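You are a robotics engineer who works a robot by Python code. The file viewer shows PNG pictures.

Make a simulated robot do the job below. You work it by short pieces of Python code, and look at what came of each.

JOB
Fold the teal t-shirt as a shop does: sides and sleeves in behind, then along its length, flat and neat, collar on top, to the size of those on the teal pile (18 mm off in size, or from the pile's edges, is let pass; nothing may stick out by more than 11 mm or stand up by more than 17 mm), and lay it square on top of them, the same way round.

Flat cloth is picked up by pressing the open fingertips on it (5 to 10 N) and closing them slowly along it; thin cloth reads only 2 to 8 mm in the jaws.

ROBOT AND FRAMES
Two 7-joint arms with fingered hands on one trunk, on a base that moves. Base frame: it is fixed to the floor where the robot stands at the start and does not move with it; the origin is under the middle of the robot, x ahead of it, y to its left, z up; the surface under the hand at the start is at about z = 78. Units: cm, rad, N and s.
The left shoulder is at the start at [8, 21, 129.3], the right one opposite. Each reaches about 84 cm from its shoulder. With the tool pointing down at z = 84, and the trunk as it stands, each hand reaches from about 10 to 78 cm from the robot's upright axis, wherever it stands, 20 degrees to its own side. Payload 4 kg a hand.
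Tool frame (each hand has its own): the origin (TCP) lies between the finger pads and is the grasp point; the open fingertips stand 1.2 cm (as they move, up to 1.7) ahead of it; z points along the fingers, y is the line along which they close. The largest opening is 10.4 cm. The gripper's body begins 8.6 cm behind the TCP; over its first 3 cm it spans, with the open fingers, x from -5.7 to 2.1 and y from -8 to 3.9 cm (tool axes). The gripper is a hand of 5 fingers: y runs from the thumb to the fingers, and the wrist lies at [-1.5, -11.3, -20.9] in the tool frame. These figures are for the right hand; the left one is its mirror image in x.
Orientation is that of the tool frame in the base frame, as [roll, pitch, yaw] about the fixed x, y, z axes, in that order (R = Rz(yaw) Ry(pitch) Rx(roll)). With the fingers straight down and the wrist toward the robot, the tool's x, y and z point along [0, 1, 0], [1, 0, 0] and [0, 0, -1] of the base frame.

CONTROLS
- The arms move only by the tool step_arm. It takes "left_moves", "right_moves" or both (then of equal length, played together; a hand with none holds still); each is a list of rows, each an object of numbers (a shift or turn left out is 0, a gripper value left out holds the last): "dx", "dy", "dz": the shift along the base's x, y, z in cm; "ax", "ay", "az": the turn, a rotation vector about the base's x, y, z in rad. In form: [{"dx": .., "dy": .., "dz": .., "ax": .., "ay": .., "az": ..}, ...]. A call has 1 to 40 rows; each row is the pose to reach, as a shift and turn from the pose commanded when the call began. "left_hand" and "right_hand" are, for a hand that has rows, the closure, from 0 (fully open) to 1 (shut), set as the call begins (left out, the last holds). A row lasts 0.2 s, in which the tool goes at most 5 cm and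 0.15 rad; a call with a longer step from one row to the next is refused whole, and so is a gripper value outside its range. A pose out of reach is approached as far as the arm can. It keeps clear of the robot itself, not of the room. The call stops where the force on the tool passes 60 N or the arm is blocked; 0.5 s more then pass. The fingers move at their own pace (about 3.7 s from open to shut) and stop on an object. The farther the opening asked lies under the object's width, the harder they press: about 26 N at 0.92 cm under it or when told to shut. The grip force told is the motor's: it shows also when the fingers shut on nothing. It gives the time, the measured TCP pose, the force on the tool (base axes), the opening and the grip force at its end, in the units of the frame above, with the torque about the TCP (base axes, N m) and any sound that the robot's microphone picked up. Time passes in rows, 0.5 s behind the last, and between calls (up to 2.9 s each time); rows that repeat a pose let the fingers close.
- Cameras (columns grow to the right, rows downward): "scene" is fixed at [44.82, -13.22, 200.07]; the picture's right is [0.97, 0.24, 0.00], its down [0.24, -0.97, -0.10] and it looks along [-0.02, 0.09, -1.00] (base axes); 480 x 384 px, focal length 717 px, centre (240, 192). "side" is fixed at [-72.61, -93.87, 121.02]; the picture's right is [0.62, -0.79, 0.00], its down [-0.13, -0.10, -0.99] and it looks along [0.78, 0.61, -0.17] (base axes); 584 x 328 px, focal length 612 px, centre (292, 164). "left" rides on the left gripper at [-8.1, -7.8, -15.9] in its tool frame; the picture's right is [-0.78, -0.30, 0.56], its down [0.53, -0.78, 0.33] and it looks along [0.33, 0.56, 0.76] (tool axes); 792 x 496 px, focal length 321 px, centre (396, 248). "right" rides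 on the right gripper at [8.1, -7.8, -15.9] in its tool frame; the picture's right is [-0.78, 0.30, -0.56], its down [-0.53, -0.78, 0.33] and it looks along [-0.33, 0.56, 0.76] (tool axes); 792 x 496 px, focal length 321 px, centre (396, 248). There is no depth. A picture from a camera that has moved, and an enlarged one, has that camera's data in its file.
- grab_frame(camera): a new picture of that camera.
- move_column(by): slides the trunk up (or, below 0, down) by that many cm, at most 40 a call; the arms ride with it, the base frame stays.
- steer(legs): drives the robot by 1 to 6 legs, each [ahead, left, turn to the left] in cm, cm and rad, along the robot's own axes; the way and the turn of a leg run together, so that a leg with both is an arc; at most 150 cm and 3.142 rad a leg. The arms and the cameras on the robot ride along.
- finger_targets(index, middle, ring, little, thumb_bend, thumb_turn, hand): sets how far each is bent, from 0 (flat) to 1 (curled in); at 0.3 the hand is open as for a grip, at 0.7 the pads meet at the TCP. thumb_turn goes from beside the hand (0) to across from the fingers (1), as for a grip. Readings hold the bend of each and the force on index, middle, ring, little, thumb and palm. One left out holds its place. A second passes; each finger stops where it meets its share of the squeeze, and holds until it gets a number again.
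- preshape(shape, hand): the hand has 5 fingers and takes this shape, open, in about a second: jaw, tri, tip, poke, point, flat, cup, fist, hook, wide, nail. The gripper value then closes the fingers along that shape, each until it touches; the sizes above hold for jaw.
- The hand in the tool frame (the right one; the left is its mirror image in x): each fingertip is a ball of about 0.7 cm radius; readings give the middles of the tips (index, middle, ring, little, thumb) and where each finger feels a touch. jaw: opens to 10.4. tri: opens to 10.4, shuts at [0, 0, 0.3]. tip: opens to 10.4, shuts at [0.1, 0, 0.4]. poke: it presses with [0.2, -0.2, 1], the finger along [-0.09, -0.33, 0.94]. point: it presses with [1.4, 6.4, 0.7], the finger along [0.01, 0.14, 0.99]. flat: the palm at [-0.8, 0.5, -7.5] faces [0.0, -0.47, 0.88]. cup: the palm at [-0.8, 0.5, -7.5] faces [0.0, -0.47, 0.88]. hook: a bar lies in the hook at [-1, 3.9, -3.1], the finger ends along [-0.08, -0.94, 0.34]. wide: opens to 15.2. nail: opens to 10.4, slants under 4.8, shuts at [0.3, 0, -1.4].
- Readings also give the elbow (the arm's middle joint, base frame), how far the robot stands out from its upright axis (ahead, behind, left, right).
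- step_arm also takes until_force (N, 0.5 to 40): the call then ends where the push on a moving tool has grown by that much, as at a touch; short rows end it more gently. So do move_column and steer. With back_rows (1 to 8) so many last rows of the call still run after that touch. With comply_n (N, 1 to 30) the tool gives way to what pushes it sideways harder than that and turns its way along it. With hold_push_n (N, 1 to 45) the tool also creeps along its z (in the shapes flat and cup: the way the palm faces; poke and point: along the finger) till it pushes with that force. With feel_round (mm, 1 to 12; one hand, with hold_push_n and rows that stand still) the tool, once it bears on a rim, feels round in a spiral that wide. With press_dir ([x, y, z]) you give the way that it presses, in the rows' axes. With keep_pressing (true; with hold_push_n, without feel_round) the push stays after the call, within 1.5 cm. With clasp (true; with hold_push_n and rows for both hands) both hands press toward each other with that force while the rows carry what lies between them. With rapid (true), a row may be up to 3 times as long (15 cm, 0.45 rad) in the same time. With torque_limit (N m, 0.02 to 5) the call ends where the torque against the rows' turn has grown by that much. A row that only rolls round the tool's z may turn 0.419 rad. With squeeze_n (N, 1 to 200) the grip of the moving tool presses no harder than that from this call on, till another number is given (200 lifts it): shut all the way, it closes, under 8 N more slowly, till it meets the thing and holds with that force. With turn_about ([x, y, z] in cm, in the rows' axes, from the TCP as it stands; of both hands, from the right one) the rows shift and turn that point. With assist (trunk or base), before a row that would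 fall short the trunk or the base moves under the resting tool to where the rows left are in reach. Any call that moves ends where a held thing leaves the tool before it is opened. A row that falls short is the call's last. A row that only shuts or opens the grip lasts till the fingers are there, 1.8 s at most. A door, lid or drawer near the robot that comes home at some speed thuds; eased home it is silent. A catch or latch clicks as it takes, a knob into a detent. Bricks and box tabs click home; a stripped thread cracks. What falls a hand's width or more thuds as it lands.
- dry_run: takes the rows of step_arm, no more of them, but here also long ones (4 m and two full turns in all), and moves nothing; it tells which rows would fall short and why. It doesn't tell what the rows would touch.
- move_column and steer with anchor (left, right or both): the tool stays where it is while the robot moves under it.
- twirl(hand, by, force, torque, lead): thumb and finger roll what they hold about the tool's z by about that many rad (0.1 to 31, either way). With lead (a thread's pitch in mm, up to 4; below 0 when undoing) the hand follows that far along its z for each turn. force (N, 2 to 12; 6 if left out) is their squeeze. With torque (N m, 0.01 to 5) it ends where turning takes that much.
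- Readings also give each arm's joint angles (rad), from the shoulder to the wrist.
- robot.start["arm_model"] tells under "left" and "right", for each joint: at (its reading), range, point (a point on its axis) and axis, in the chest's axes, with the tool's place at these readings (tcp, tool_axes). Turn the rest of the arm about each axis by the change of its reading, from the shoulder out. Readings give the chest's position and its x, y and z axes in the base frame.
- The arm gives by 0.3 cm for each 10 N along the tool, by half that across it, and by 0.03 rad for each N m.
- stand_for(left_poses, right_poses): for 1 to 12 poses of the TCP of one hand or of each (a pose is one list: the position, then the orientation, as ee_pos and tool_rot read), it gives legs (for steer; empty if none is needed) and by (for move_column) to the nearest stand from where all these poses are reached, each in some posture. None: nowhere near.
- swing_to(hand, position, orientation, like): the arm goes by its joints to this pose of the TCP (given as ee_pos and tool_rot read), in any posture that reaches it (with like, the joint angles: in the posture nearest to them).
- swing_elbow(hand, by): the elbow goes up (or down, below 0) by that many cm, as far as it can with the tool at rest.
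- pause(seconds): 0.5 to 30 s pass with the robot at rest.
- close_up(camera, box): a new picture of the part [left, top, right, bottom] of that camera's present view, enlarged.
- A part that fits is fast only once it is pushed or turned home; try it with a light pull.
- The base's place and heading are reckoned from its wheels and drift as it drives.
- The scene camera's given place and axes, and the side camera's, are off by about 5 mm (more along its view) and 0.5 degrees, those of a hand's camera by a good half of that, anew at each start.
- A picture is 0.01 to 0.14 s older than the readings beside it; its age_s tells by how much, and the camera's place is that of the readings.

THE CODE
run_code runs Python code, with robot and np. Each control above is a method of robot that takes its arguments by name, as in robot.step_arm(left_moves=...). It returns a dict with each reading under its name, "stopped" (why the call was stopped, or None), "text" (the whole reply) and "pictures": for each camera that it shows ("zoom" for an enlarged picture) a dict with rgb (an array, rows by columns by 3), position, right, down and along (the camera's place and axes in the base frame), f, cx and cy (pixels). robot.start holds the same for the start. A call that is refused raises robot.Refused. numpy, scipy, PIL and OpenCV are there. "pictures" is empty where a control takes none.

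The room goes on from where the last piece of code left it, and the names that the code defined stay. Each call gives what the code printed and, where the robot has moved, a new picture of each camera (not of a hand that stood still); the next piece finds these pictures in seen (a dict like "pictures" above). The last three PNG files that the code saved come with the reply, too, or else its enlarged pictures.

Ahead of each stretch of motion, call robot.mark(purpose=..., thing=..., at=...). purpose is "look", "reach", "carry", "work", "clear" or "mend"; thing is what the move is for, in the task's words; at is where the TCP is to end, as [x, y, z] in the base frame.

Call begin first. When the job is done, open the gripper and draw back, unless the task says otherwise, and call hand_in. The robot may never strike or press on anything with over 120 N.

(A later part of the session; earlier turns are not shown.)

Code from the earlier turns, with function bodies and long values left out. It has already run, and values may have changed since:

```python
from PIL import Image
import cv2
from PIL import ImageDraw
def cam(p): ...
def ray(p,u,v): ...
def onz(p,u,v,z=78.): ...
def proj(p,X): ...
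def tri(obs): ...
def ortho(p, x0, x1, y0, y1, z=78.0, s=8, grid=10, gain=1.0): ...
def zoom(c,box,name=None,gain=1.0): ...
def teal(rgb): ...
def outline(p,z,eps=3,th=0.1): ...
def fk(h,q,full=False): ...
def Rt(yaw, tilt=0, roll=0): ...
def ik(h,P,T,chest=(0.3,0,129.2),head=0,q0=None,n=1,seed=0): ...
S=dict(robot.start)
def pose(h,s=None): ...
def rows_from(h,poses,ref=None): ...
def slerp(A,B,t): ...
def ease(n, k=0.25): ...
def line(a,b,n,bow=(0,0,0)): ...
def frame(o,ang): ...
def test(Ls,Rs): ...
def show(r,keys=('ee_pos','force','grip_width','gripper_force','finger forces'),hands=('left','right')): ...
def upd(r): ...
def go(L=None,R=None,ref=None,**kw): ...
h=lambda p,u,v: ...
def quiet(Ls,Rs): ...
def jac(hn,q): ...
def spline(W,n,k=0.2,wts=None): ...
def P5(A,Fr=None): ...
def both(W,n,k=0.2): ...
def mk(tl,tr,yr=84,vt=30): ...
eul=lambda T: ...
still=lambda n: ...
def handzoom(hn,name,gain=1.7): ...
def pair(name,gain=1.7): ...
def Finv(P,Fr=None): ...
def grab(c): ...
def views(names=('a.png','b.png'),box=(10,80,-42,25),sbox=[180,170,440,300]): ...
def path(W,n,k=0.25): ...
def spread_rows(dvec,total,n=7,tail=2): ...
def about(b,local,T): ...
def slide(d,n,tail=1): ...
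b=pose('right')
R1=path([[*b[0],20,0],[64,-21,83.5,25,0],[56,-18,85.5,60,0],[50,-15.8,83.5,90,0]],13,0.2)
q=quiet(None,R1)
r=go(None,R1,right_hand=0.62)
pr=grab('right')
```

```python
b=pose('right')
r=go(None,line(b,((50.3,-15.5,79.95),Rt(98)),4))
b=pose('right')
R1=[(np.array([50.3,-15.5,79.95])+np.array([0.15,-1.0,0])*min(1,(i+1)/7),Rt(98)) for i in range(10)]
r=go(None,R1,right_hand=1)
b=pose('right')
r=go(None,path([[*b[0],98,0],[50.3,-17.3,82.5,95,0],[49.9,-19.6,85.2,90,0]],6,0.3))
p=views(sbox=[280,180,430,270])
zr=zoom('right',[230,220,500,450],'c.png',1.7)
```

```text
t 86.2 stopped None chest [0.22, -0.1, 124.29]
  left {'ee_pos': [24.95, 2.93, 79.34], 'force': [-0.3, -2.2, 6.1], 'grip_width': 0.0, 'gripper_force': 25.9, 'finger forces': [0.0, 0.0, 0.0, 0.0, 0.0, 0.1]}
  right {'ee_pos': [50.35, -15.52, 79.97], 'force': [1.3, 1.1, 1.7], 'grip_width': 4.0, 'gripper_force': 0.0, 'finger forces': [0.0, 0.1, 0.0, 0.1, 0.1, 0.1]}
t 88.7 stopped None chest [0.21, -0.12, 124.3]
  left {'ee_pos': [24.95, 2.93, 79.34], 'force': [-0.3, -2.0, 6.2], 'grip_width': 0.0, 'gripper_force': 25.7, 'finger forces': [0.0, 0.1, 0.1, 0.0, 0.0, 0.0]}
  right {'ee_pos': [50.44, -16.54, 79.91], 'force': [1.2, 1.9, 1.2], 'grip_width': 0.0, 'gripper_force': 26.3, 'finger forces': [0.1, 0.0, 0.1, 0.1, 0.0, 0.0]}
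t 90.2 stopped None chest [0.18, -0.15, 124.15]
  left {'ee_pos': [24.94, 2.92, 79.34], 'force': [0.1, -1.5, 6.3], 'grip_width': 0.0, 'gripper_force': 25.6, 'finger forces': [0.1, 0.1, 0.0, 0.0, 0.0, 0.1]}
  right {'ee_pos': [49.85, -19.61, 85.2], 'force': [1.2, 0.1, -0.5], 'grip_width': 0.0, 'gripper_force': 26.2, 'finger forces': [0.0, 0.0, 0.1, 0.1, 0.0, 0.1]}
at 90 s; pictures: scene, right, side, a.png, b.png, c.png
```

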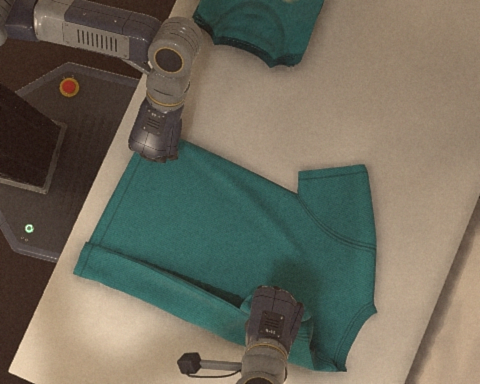

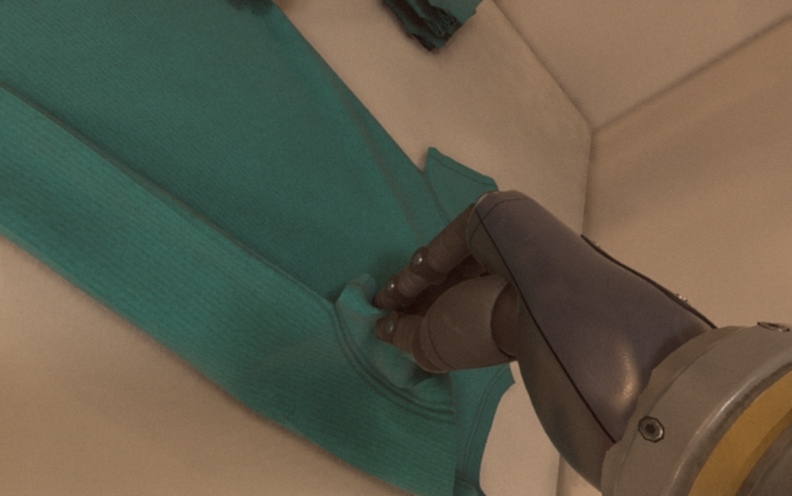

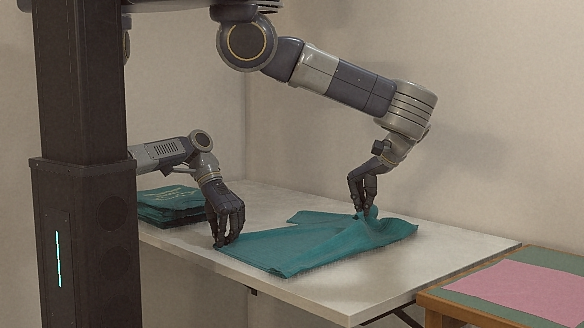

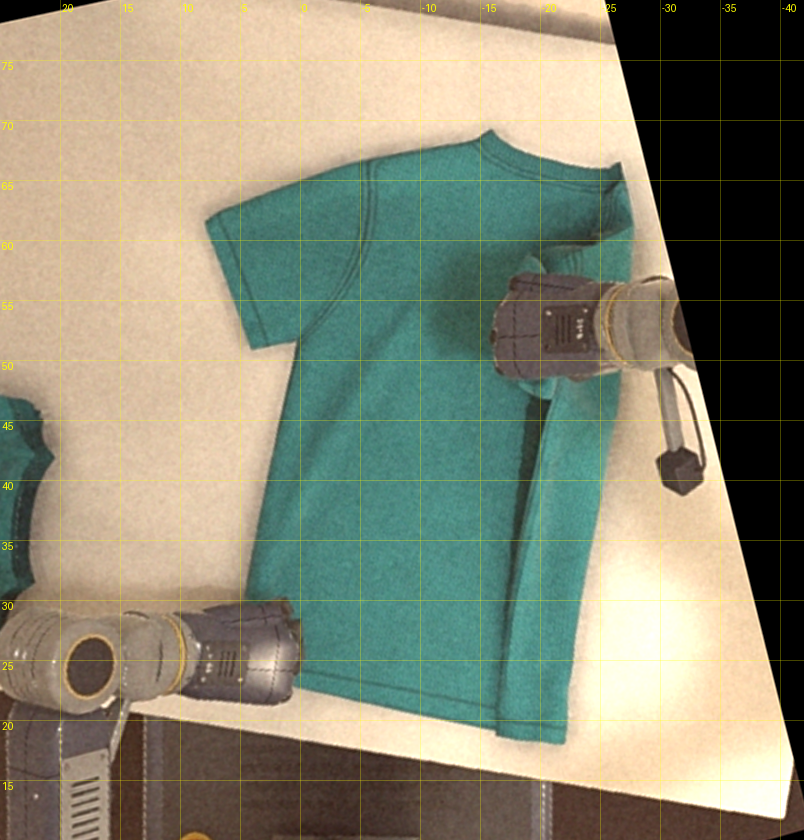

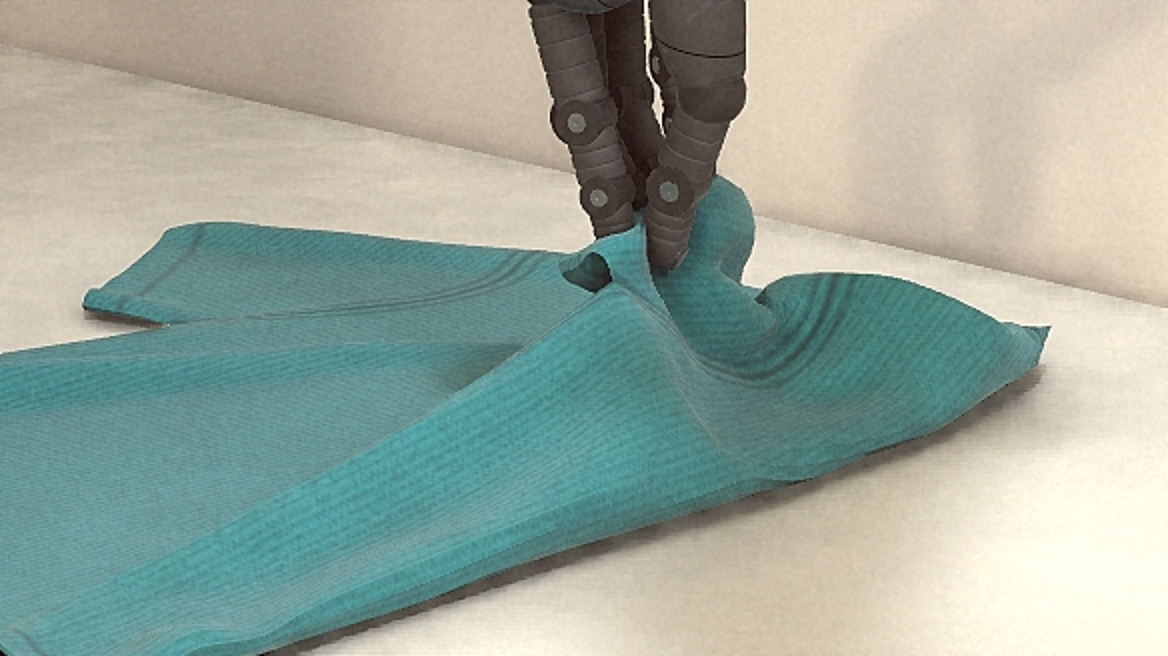

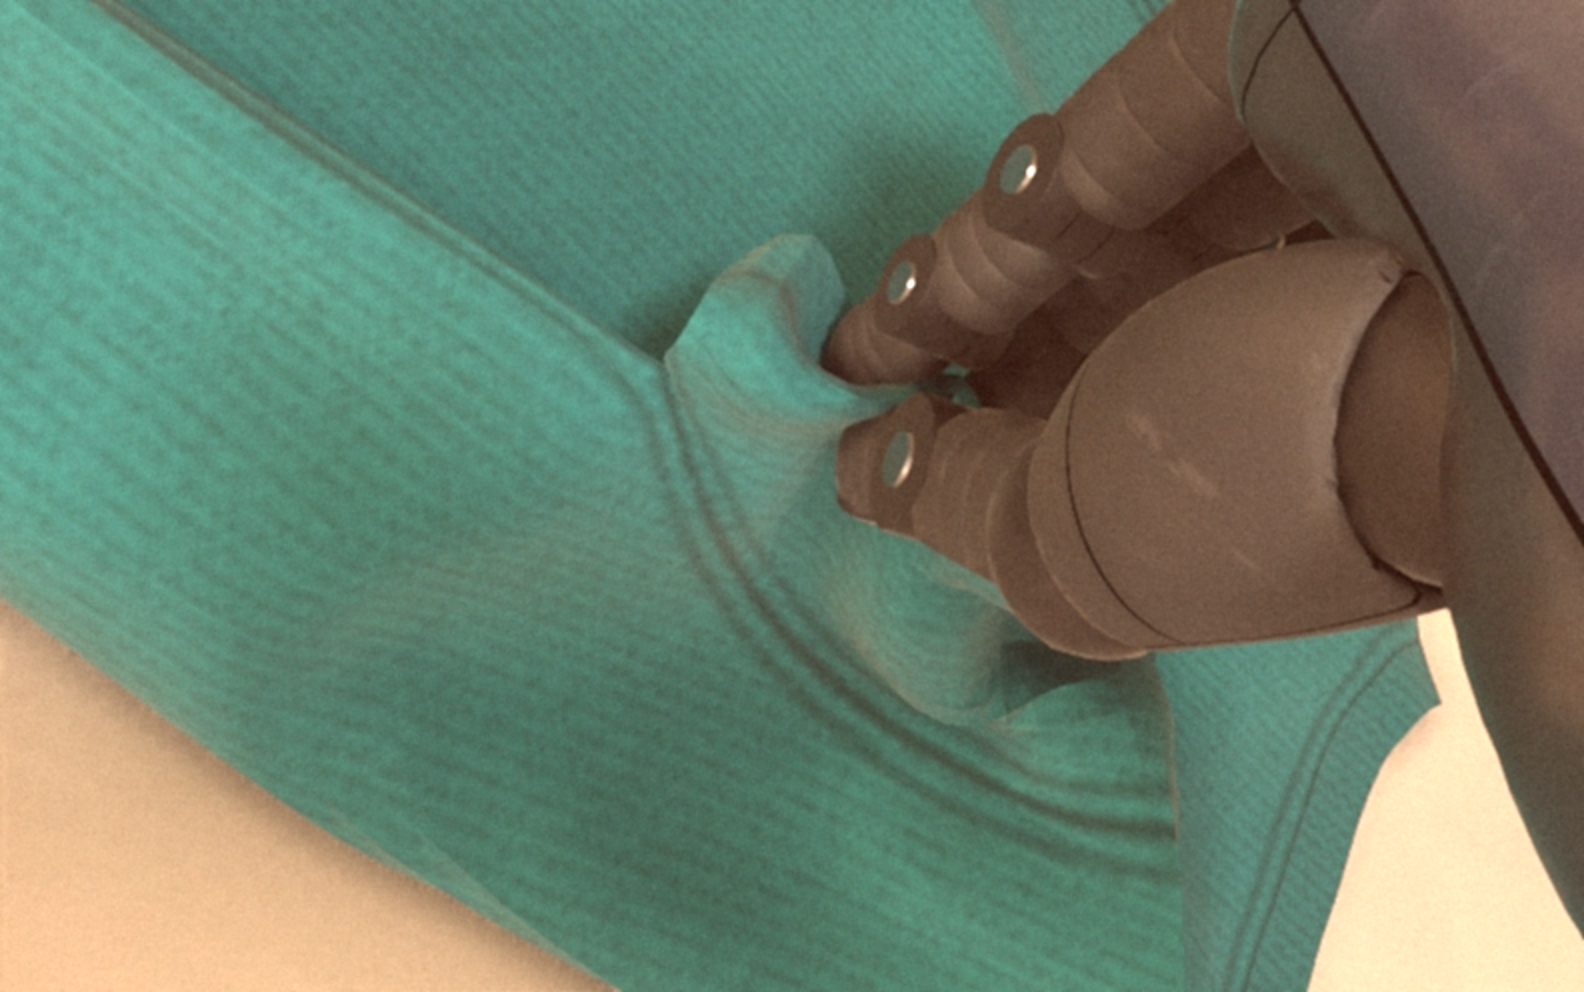

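```python
F3=frame((19.8,-12.45),-10.3)
print(Finv(S['right_ee_pos'],F3))
A=spline([[30.9,-1.6,85.2,90,0],[31.8,-6.5,88,85,0],[32.6,-12,89,80,0]],7,0.3)
R1=P5(A,F3);print(quiet(None,R1))
robot.mark(purpose='mend',thing='teal t-shirt: re-lay the first side and sleeve',at=R1[-1][0].tolist())
r=go(None,R1)
p=views(sbox=[240,170,440,285])
```

```text
[30.85 -1.67 85.2 ]
every row is in reach
t 92.1 stopped None chest [0.19, -0.18, 124.16]
  left {'ee_pos': [24.94, 2.92, 79.34], 'force': [-0.2, -1.8, 6.3], 'grip_width': 0.0, 'gripper_force': 25.9, 'finger forces': [0.0, 0.0, 0.0, 0.0, 0.0, 0.0]}
  right {'ee_pos': [49.79, -30.07, 89.04], 'force': [1.4, 0.0, -0.2], 'grip_width': 0.0, 'gripper_force': 25.9, 'finger forces': [0.1, 0.0, 0.1, 0.0, 0.0, 0.0]}
at 92 s; pictures: scene, right, side, a.png, b.png
```

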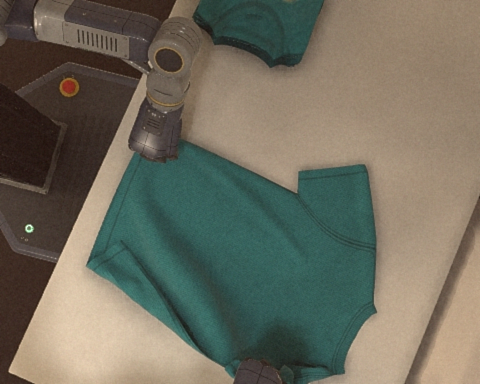

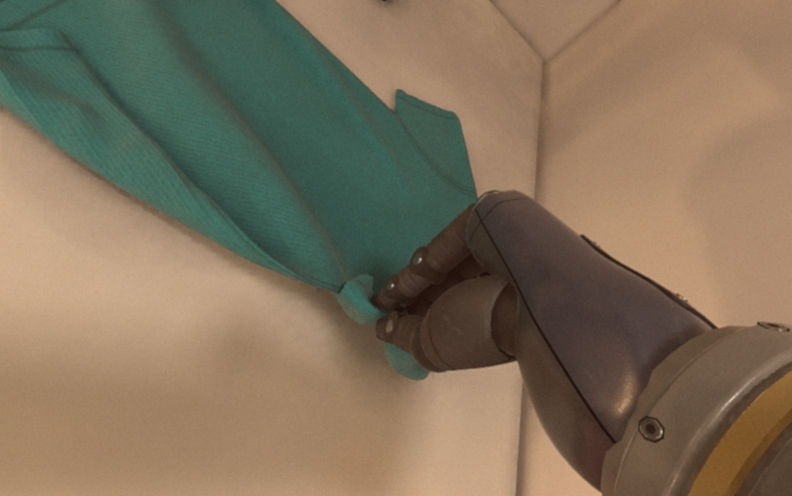

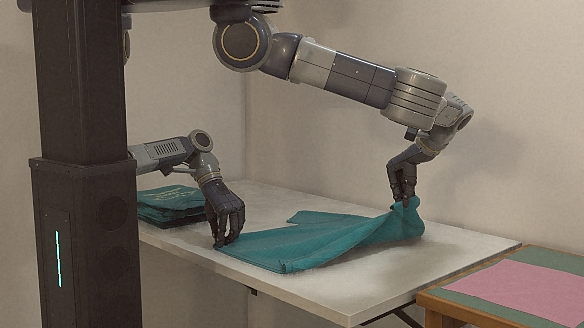

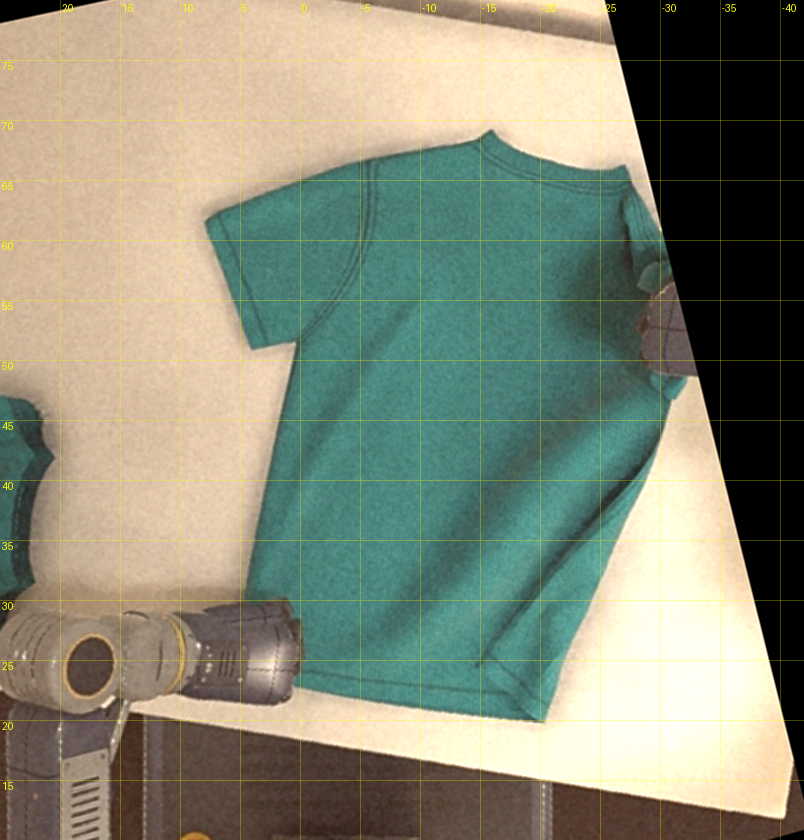

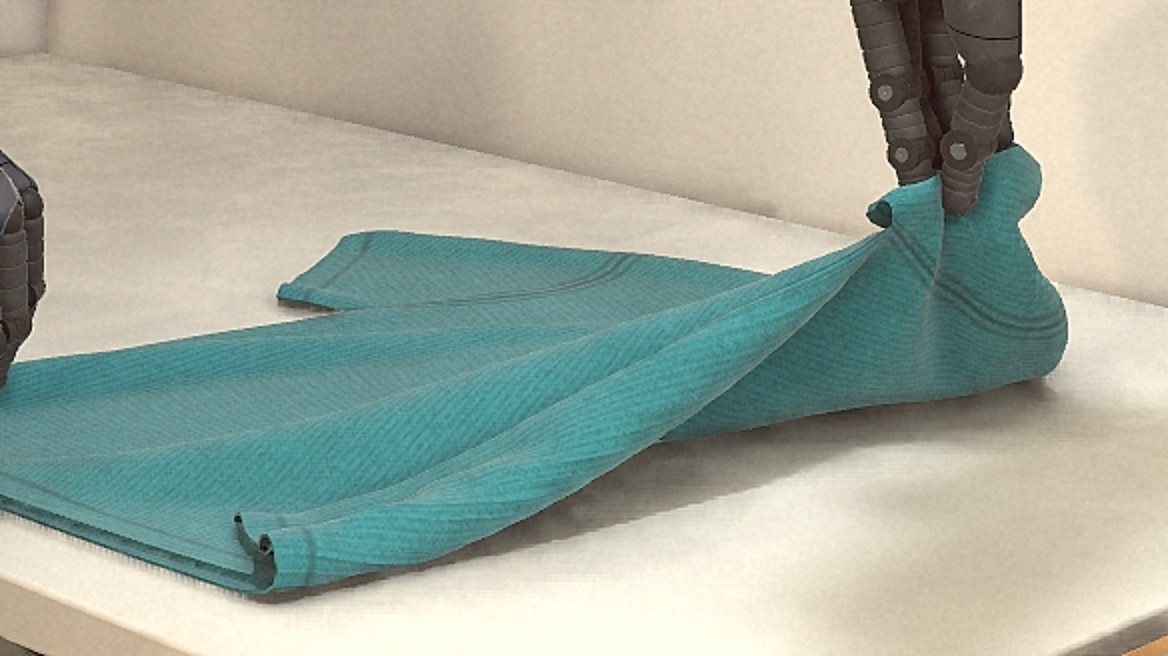

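```python
zs=zoom('side',[262,245,322,285],'a.png',1.5)
zl=zoom('left',[240,50,400,170],'b.png',1.5)
zc=zoom('scene',[75,220,175,300],'c.png',1.5)
```

```text
at 92 s; pictures: a.png, b.png, c.png
```

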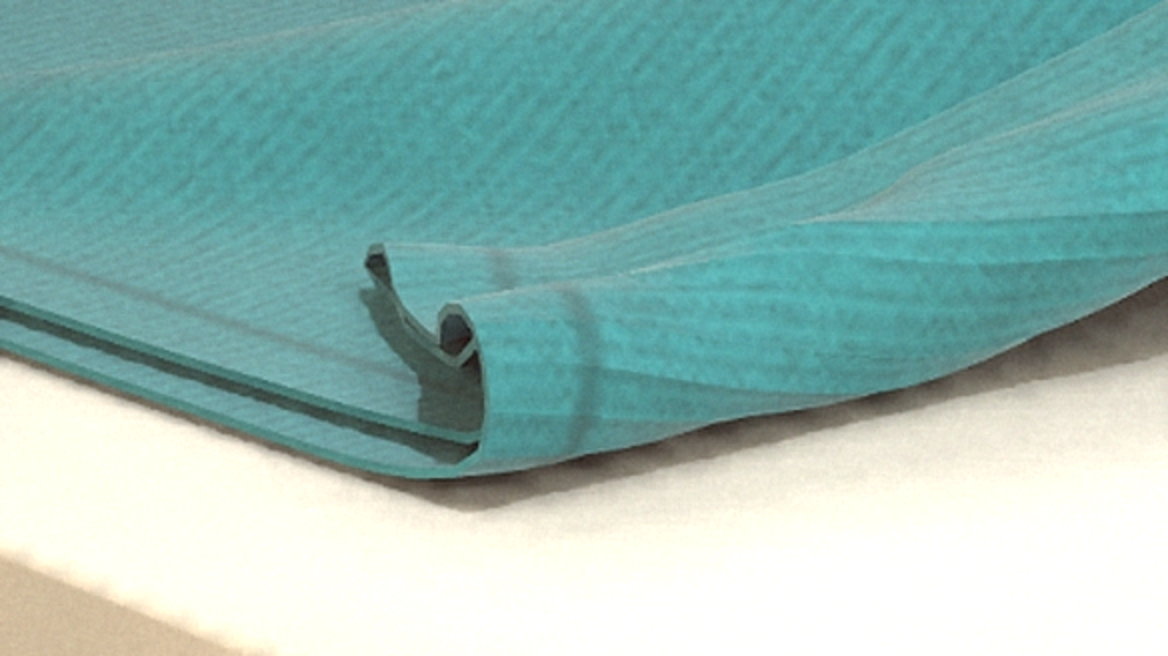

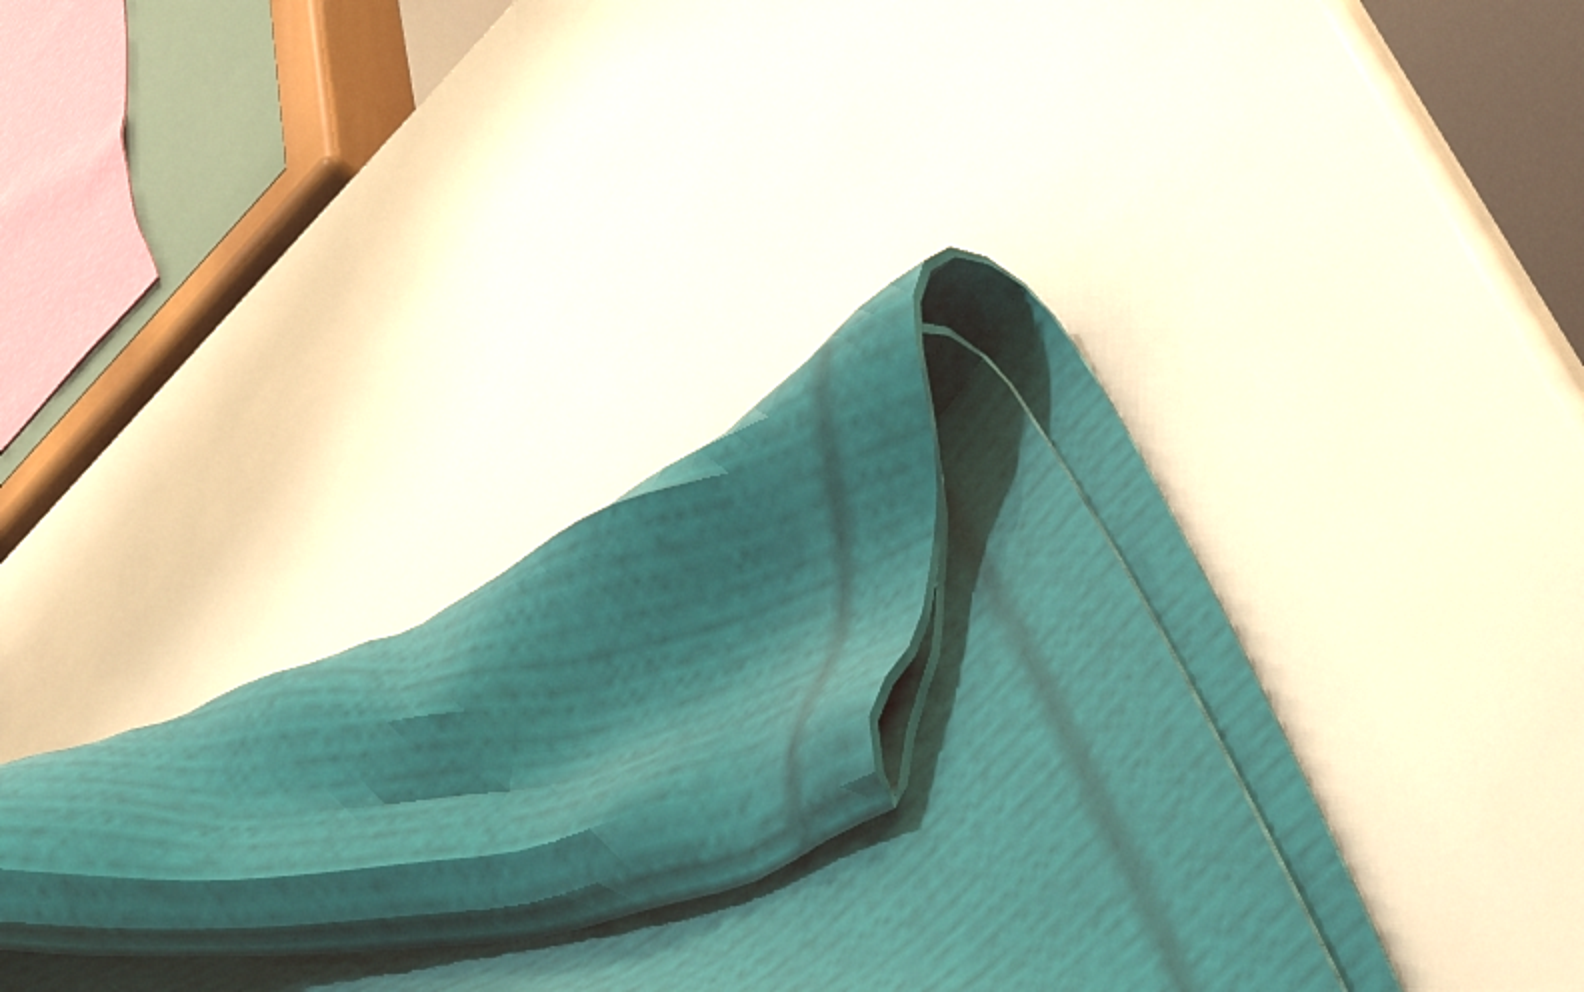

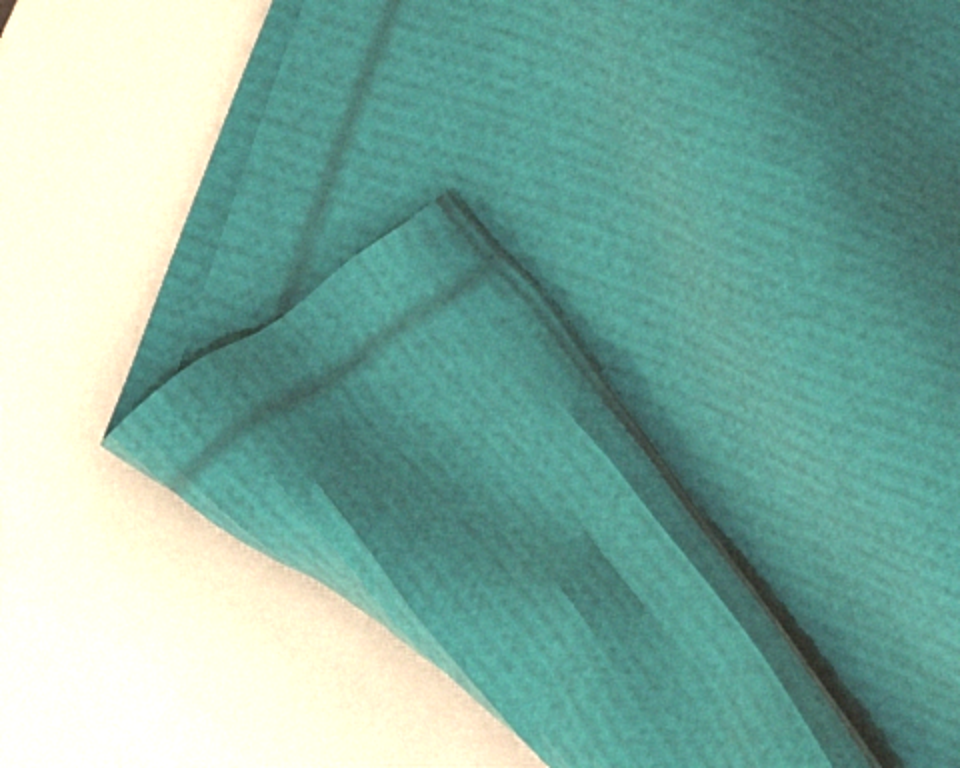

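```python
A=spline([[32.6,-12,89,80,0],[31.6,-6.5,88.2,84,0],[31.4,-2,86,88,0],[31.6,0.2,83.6,90,0]],9,0.3)
R1=P5(A,F3);print(quiet(None,R1))
robot.mark(purpose='mend',thing='teal t-shirt: re-lay the first side and sleeve',at=R1[-1][0].tolist())
r=go(None,R1)
def orthoF(p,Fr,u0,u1,v0,v1,z=78.8,s=14,grid=5,gain=1.4):
    H=int((u1-u0)*s);Wd=int((v1-v0)*s)
    us=u1-(np.arange(H)+.5)/s; vs=v1-(np.arange(Wd)+.5)/s
    o=Fr(0,0,z);U=Fr(1,0,z)-o;V=Fr(0,1,z)-o
    X=o+us[:,None,None]*U+vs[None,:,None]*V
    uv=proj(p,X).astype(np.float32)-0.5
    im=cv2.remap(p['rgb'],uv[...,0],uv[...,1],cv2.INTER_CUBIC)
    im[((X-np.array(p['position']))@np.array(p['along']))<1]=0
    I=Image.fromarray(np.clip(im.astype(float)*gain,0,255).astype(np.uint8));D=ImageDraw.Draw(I,'RGBA')
    for u in np.arange(np.ceil(u0/grid)*grid,u1,grid):
        D.line([(0,(u1-u)*s),(Wd,(u1-u)*s)],fill=(255,0,0,60));D.text((2,(u1-u)*s),'%g'%u,fill=(160,0,0,255))
    for v in np.arange(np.ceil(v0/grid)*grid,v1,grid):
        D.line([((v1-v)*s,0),((v1-v)*s,H)],fill=(255,0,0,130 if abs(abs(v)-10)<.01 else 60));D.text(((v1-v)*s+2,2),'%g'%v,fill=(160,0,0,255))
    return I
def views2(Fr,box=(-6,54,-20,32),sbox=[190,180,440,295],s=15):
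    p=grab('scene');orthoF(p,Fr,*box,s=s).save('a.png');zoom('side',sbox,'b.png',1.4);return p
p=views2(F3)
```

```text
every row is in reach
t 94.7 stopped None chest [0.2, -0.14, 124.19]
  left {'ee_pos': [24.94, 2.92, 79.34], 'force': [-0.1, -1.8, 6.5], 'grip_width': 0.0, 'gripper_force': 26.1, 'finger forces': [0.1, 0.0, 0.0, 0.1, 0.0, 0.0]}
  right {'ee_pos': [50.91, -17.86, 83.57], 'force': [1.1, -0.1, 1.1], 'grip_width': 0.0, 'gripper_force': 26.2, 'finger forces': [0.1, 0.1, 0.0, 0.1, 0.1, 0.1]}
at 95 s; pictures: scene, right, side, a.png, b.png
```

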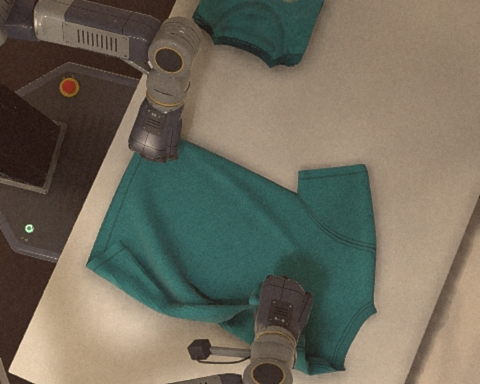

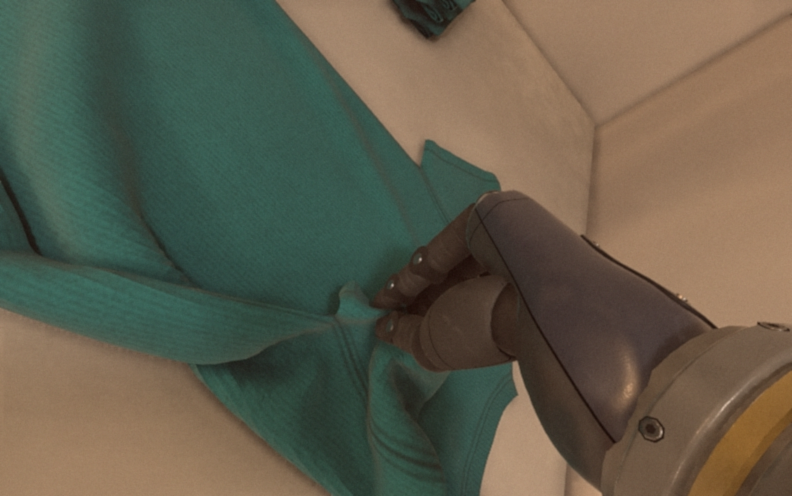

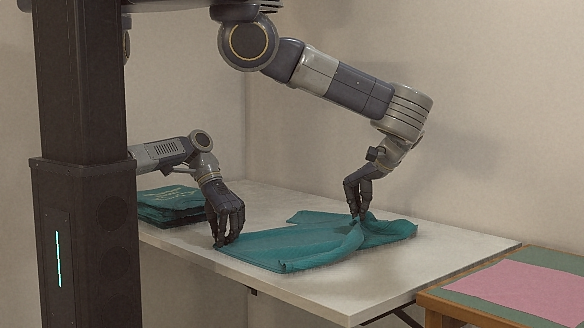

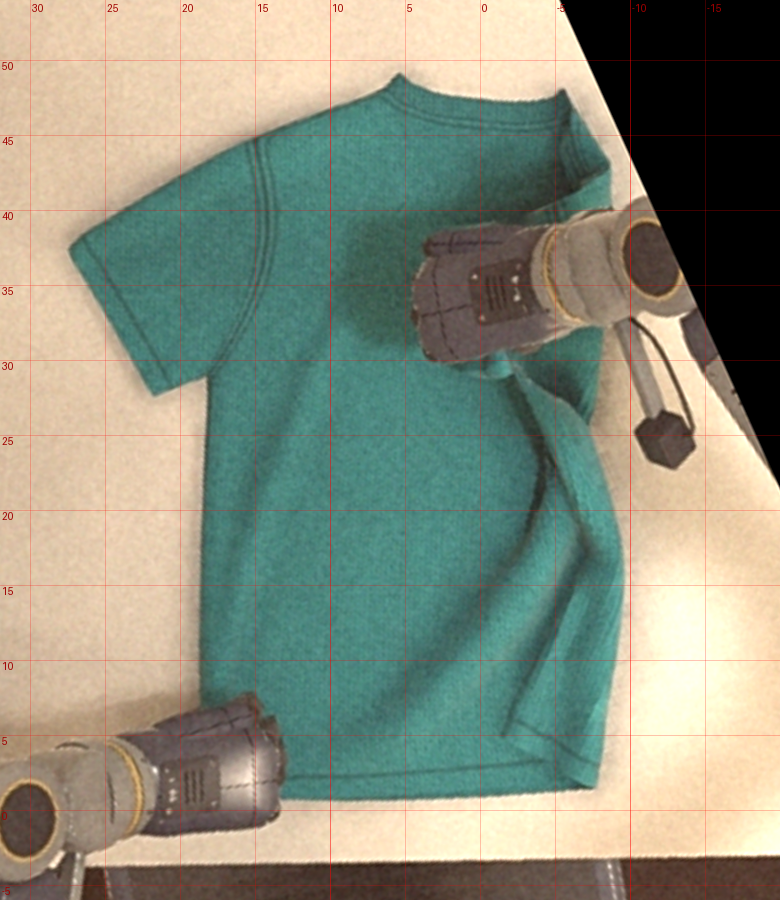

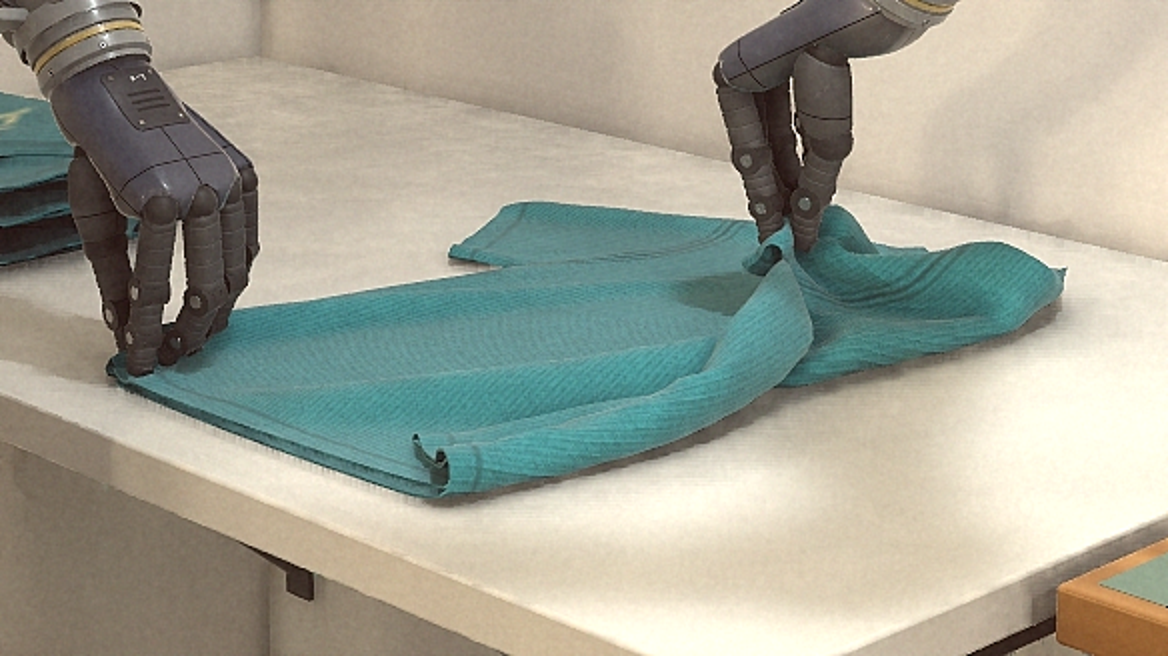

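```python
X,e=tri([h(zs,372,258),h(zl,893,805),h(zc,447,192)]);print('corner',X,Finv(X,F3),e)
a=pose('left')
for yw,tl in ((-100,0),(-85,0),(-70,0),(-100,15),(-115,0)):
    Ls=[(a[0]+[0,0,5],a[1]),(F3(5.5,-3,84),Rt(-115)),(F3(5.5,-3,79.6),Rt(-115)),(F3(3,-6,84),Rt(yw,tl)),(F3(1.5,-12,86),Rt(yw,tl)),(F3(1.5,-15,84),Rt(yw,tl)),(F3(1.5,-3.5,82),Rt(yw,tl)),(F3(1.5,17,84),Rt(-100,0))]
    print(yw,tl,quiet(Ls,None))
```

```text
corner [ 24.1212002  -14.60925901  78.97351413] [ 4.64 -1.35 78.97] [array([ 8.7, -5.5]), array([ 0.4, 17.7]), array([-12.5,  -2.4])]
-100 0 every row is in reach
-85 0 every row is in reach
-70 0 every row is in reach
-100 15 every row is in reach
-115 0 every row is in reach
at 95 s; pictures: scene, side
```

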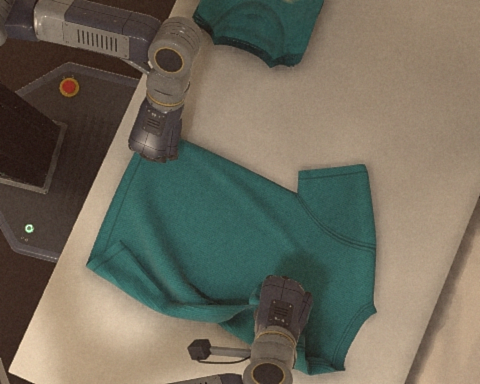

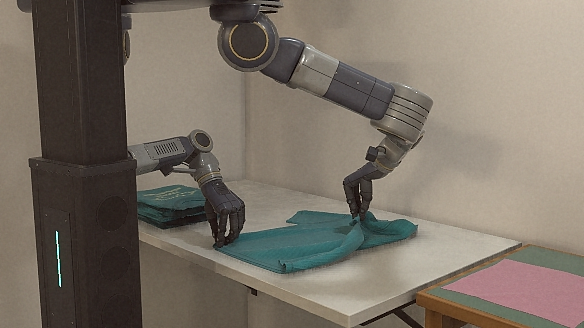

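```python
robot.mark(purpose='mend',thing='teal t-shirt: hem corner of the first side',at=F3(5.5,-3.5,79.7).tolist())
a=pose('left')
tgt=F3(5.5,-3.5,81.8)
L1=[(a[0]+[0,0,0.25],a[1])]+[(a[0]+[0,0,0.5],a[1])]*2+path([[*(a[0]+[0,0,0.5]),-98,0],[24.9,2.0,83.3,-99,0],[24.7,-10,84.5,-113,2],[*tgt,-122,3]],11,0.25)
print(quiet(L1,None))
r=go(L1,None,left_hand=0.73)
pl=grab('left');orthoF(pl,F3,-4,16,-12,8,z=79.0,s=36,grid=1,gain=1.4).save('a.png')
zs=zoom('side',[200,215,330,290],'b.png',1.5)
```

```text
every row is in reach
t 98.2 stopped None chest [0.31, -0.14, 124.21]
  left {'ee_pos': [24.68, -16.83, 81.55], 'force': [-0.7, -0.9, -0.4], 'grip_width': 2.83, 'gripper_force': 0.1, 'finger forces': [0.0, 0.0, 0.1, 0.0, 0.0, 0.0]}
  right {'ee_pos': [50.91, -17.84, 83.58], 'force': [1.4, 0.8, 0.4], 'grip_width': 0.0, 'gripper_force': 25.5, 'finger forces': [0.0, 0.0, 0.0, 0.0, 0.0, 0.0]}
at 98 s; pictures: scene, left, side, a.png, b.png
```

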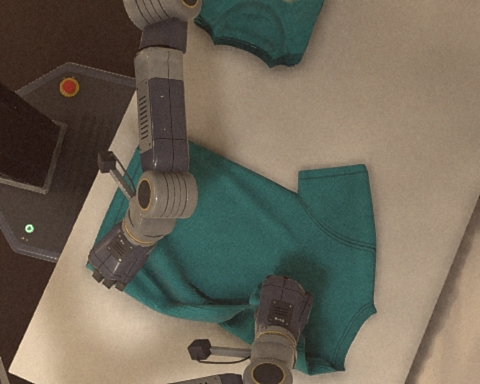

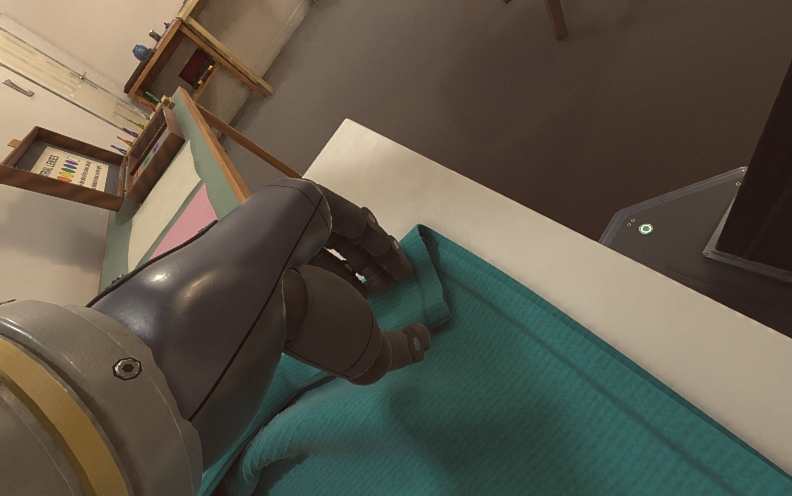

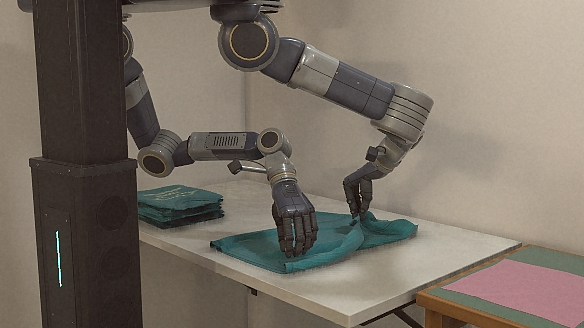

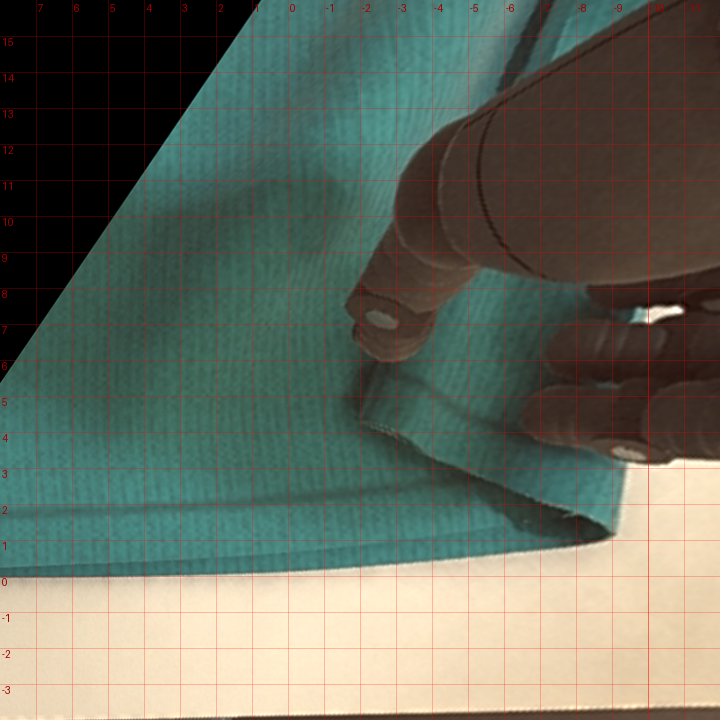

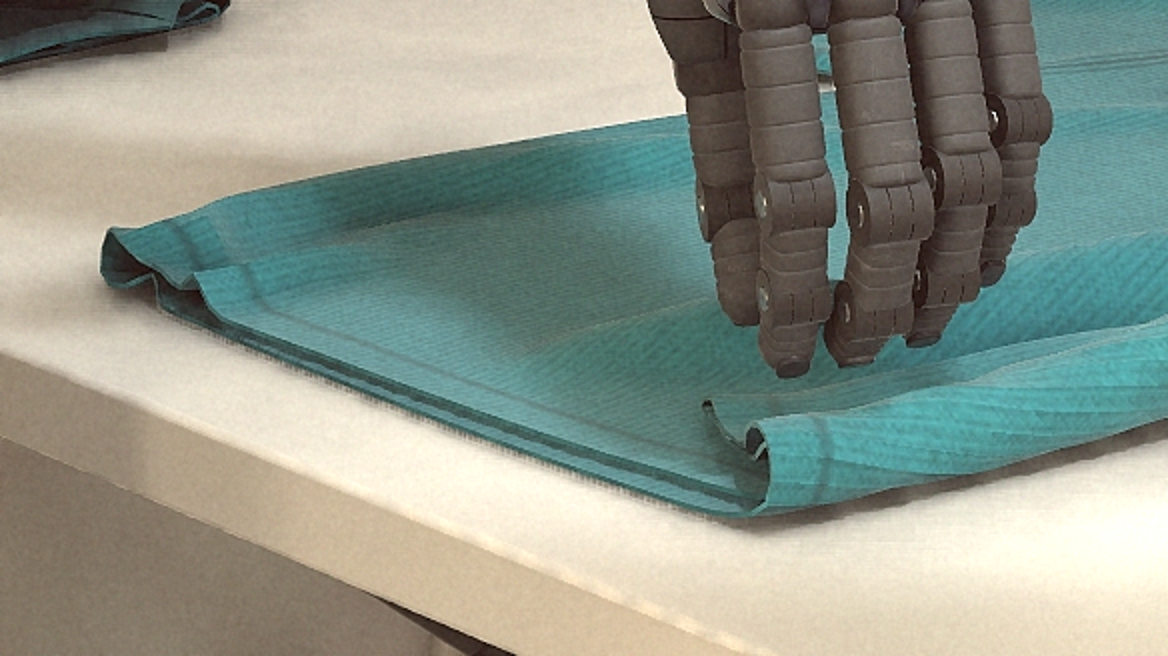

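```python
a=pose('left');g=(F3(5.4,-3.8,79.65),Rt(-122,3))
r=go(line(a,g,3),None)
r=go([g]*8,None,left_hand=1)
a=pose('left')
r=go(P5(spline([[5.4,-3.8,79.65,-122,3],[4.6,-4.3,81.3,-118,2],[3.0,-5.2,83,-110,0]],5,0.3),F3),None)
zs=zoom('side',[240,215,350,290],'b.png',1.5)
zl=zoom('left',[330,200,510,380],'a.png',1.5)
```

```text
t 99.3 stopped None chest [0.31, -0.14, 124.21]
  left {'ee_pos': [24.38, -17.1, 79.64], 'force': [0.5, -0.5, 0.8], 'grip_width': 2.83, 'gripper_force': 0.0, 'finger forces': [0.0, 0.0, 0.0, 0.1, 0.1, 0.0]}
  right {'ee_pos': [50.91, -17.85, 83.57], 'force': [1.3, 0.6, 0.3], 'grip_width': 0.0, 'gripper_force': 25.5, 'finger forces': [0.0, 0.0, 0.1, 0.0, 0.1, 0.0]}
t 101.2 stopped None chest [0.3, -0.13, 124.21]
  left {'ee_pos': [24.45, -17.19, 79.67], 'force': [0.1, 0.4, 2.7], 'grip_width': 0.0, 'gripper_force': 26.2, 'finger forces': [0.1, 0.0, 0.0, 0.1, 0.0, 0.1]}
  right {'ee_pos': [50.91, -17.84, 83.57], 'force': [1.3, 0.7, 0.3], 'grip_width': 0.0, 'gripper_force': 25.3, 'finger forces': [0.1, 0.0, 0.0, 0.1, 0.0, 0.1]}
t 102.9 stopped None chest [0.3, -0.15, 124.21]
  left {'ee_pos': [21.83, -18.09, 83.02], 'force': [0.0, -1.4, 0.5], 'grip_width': 0.0, 'gripper_force': 26.4, 'finger forces': [0.0, 0.1, 0.1, 0.0, 0.0, 0.0]}
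  right {'ee_pos': [50.91, -17.85, 83.57], 'force': [1.3, 0.7, 0.6], 'grip_width': 0.0, 'gripper_force': 26.0, 'finger forces': [0.0, 0.0, 0.0, 0.0, 0.0, 0.0]}
at 103 s; pictures: scene, left, side, b.png, a.png
```

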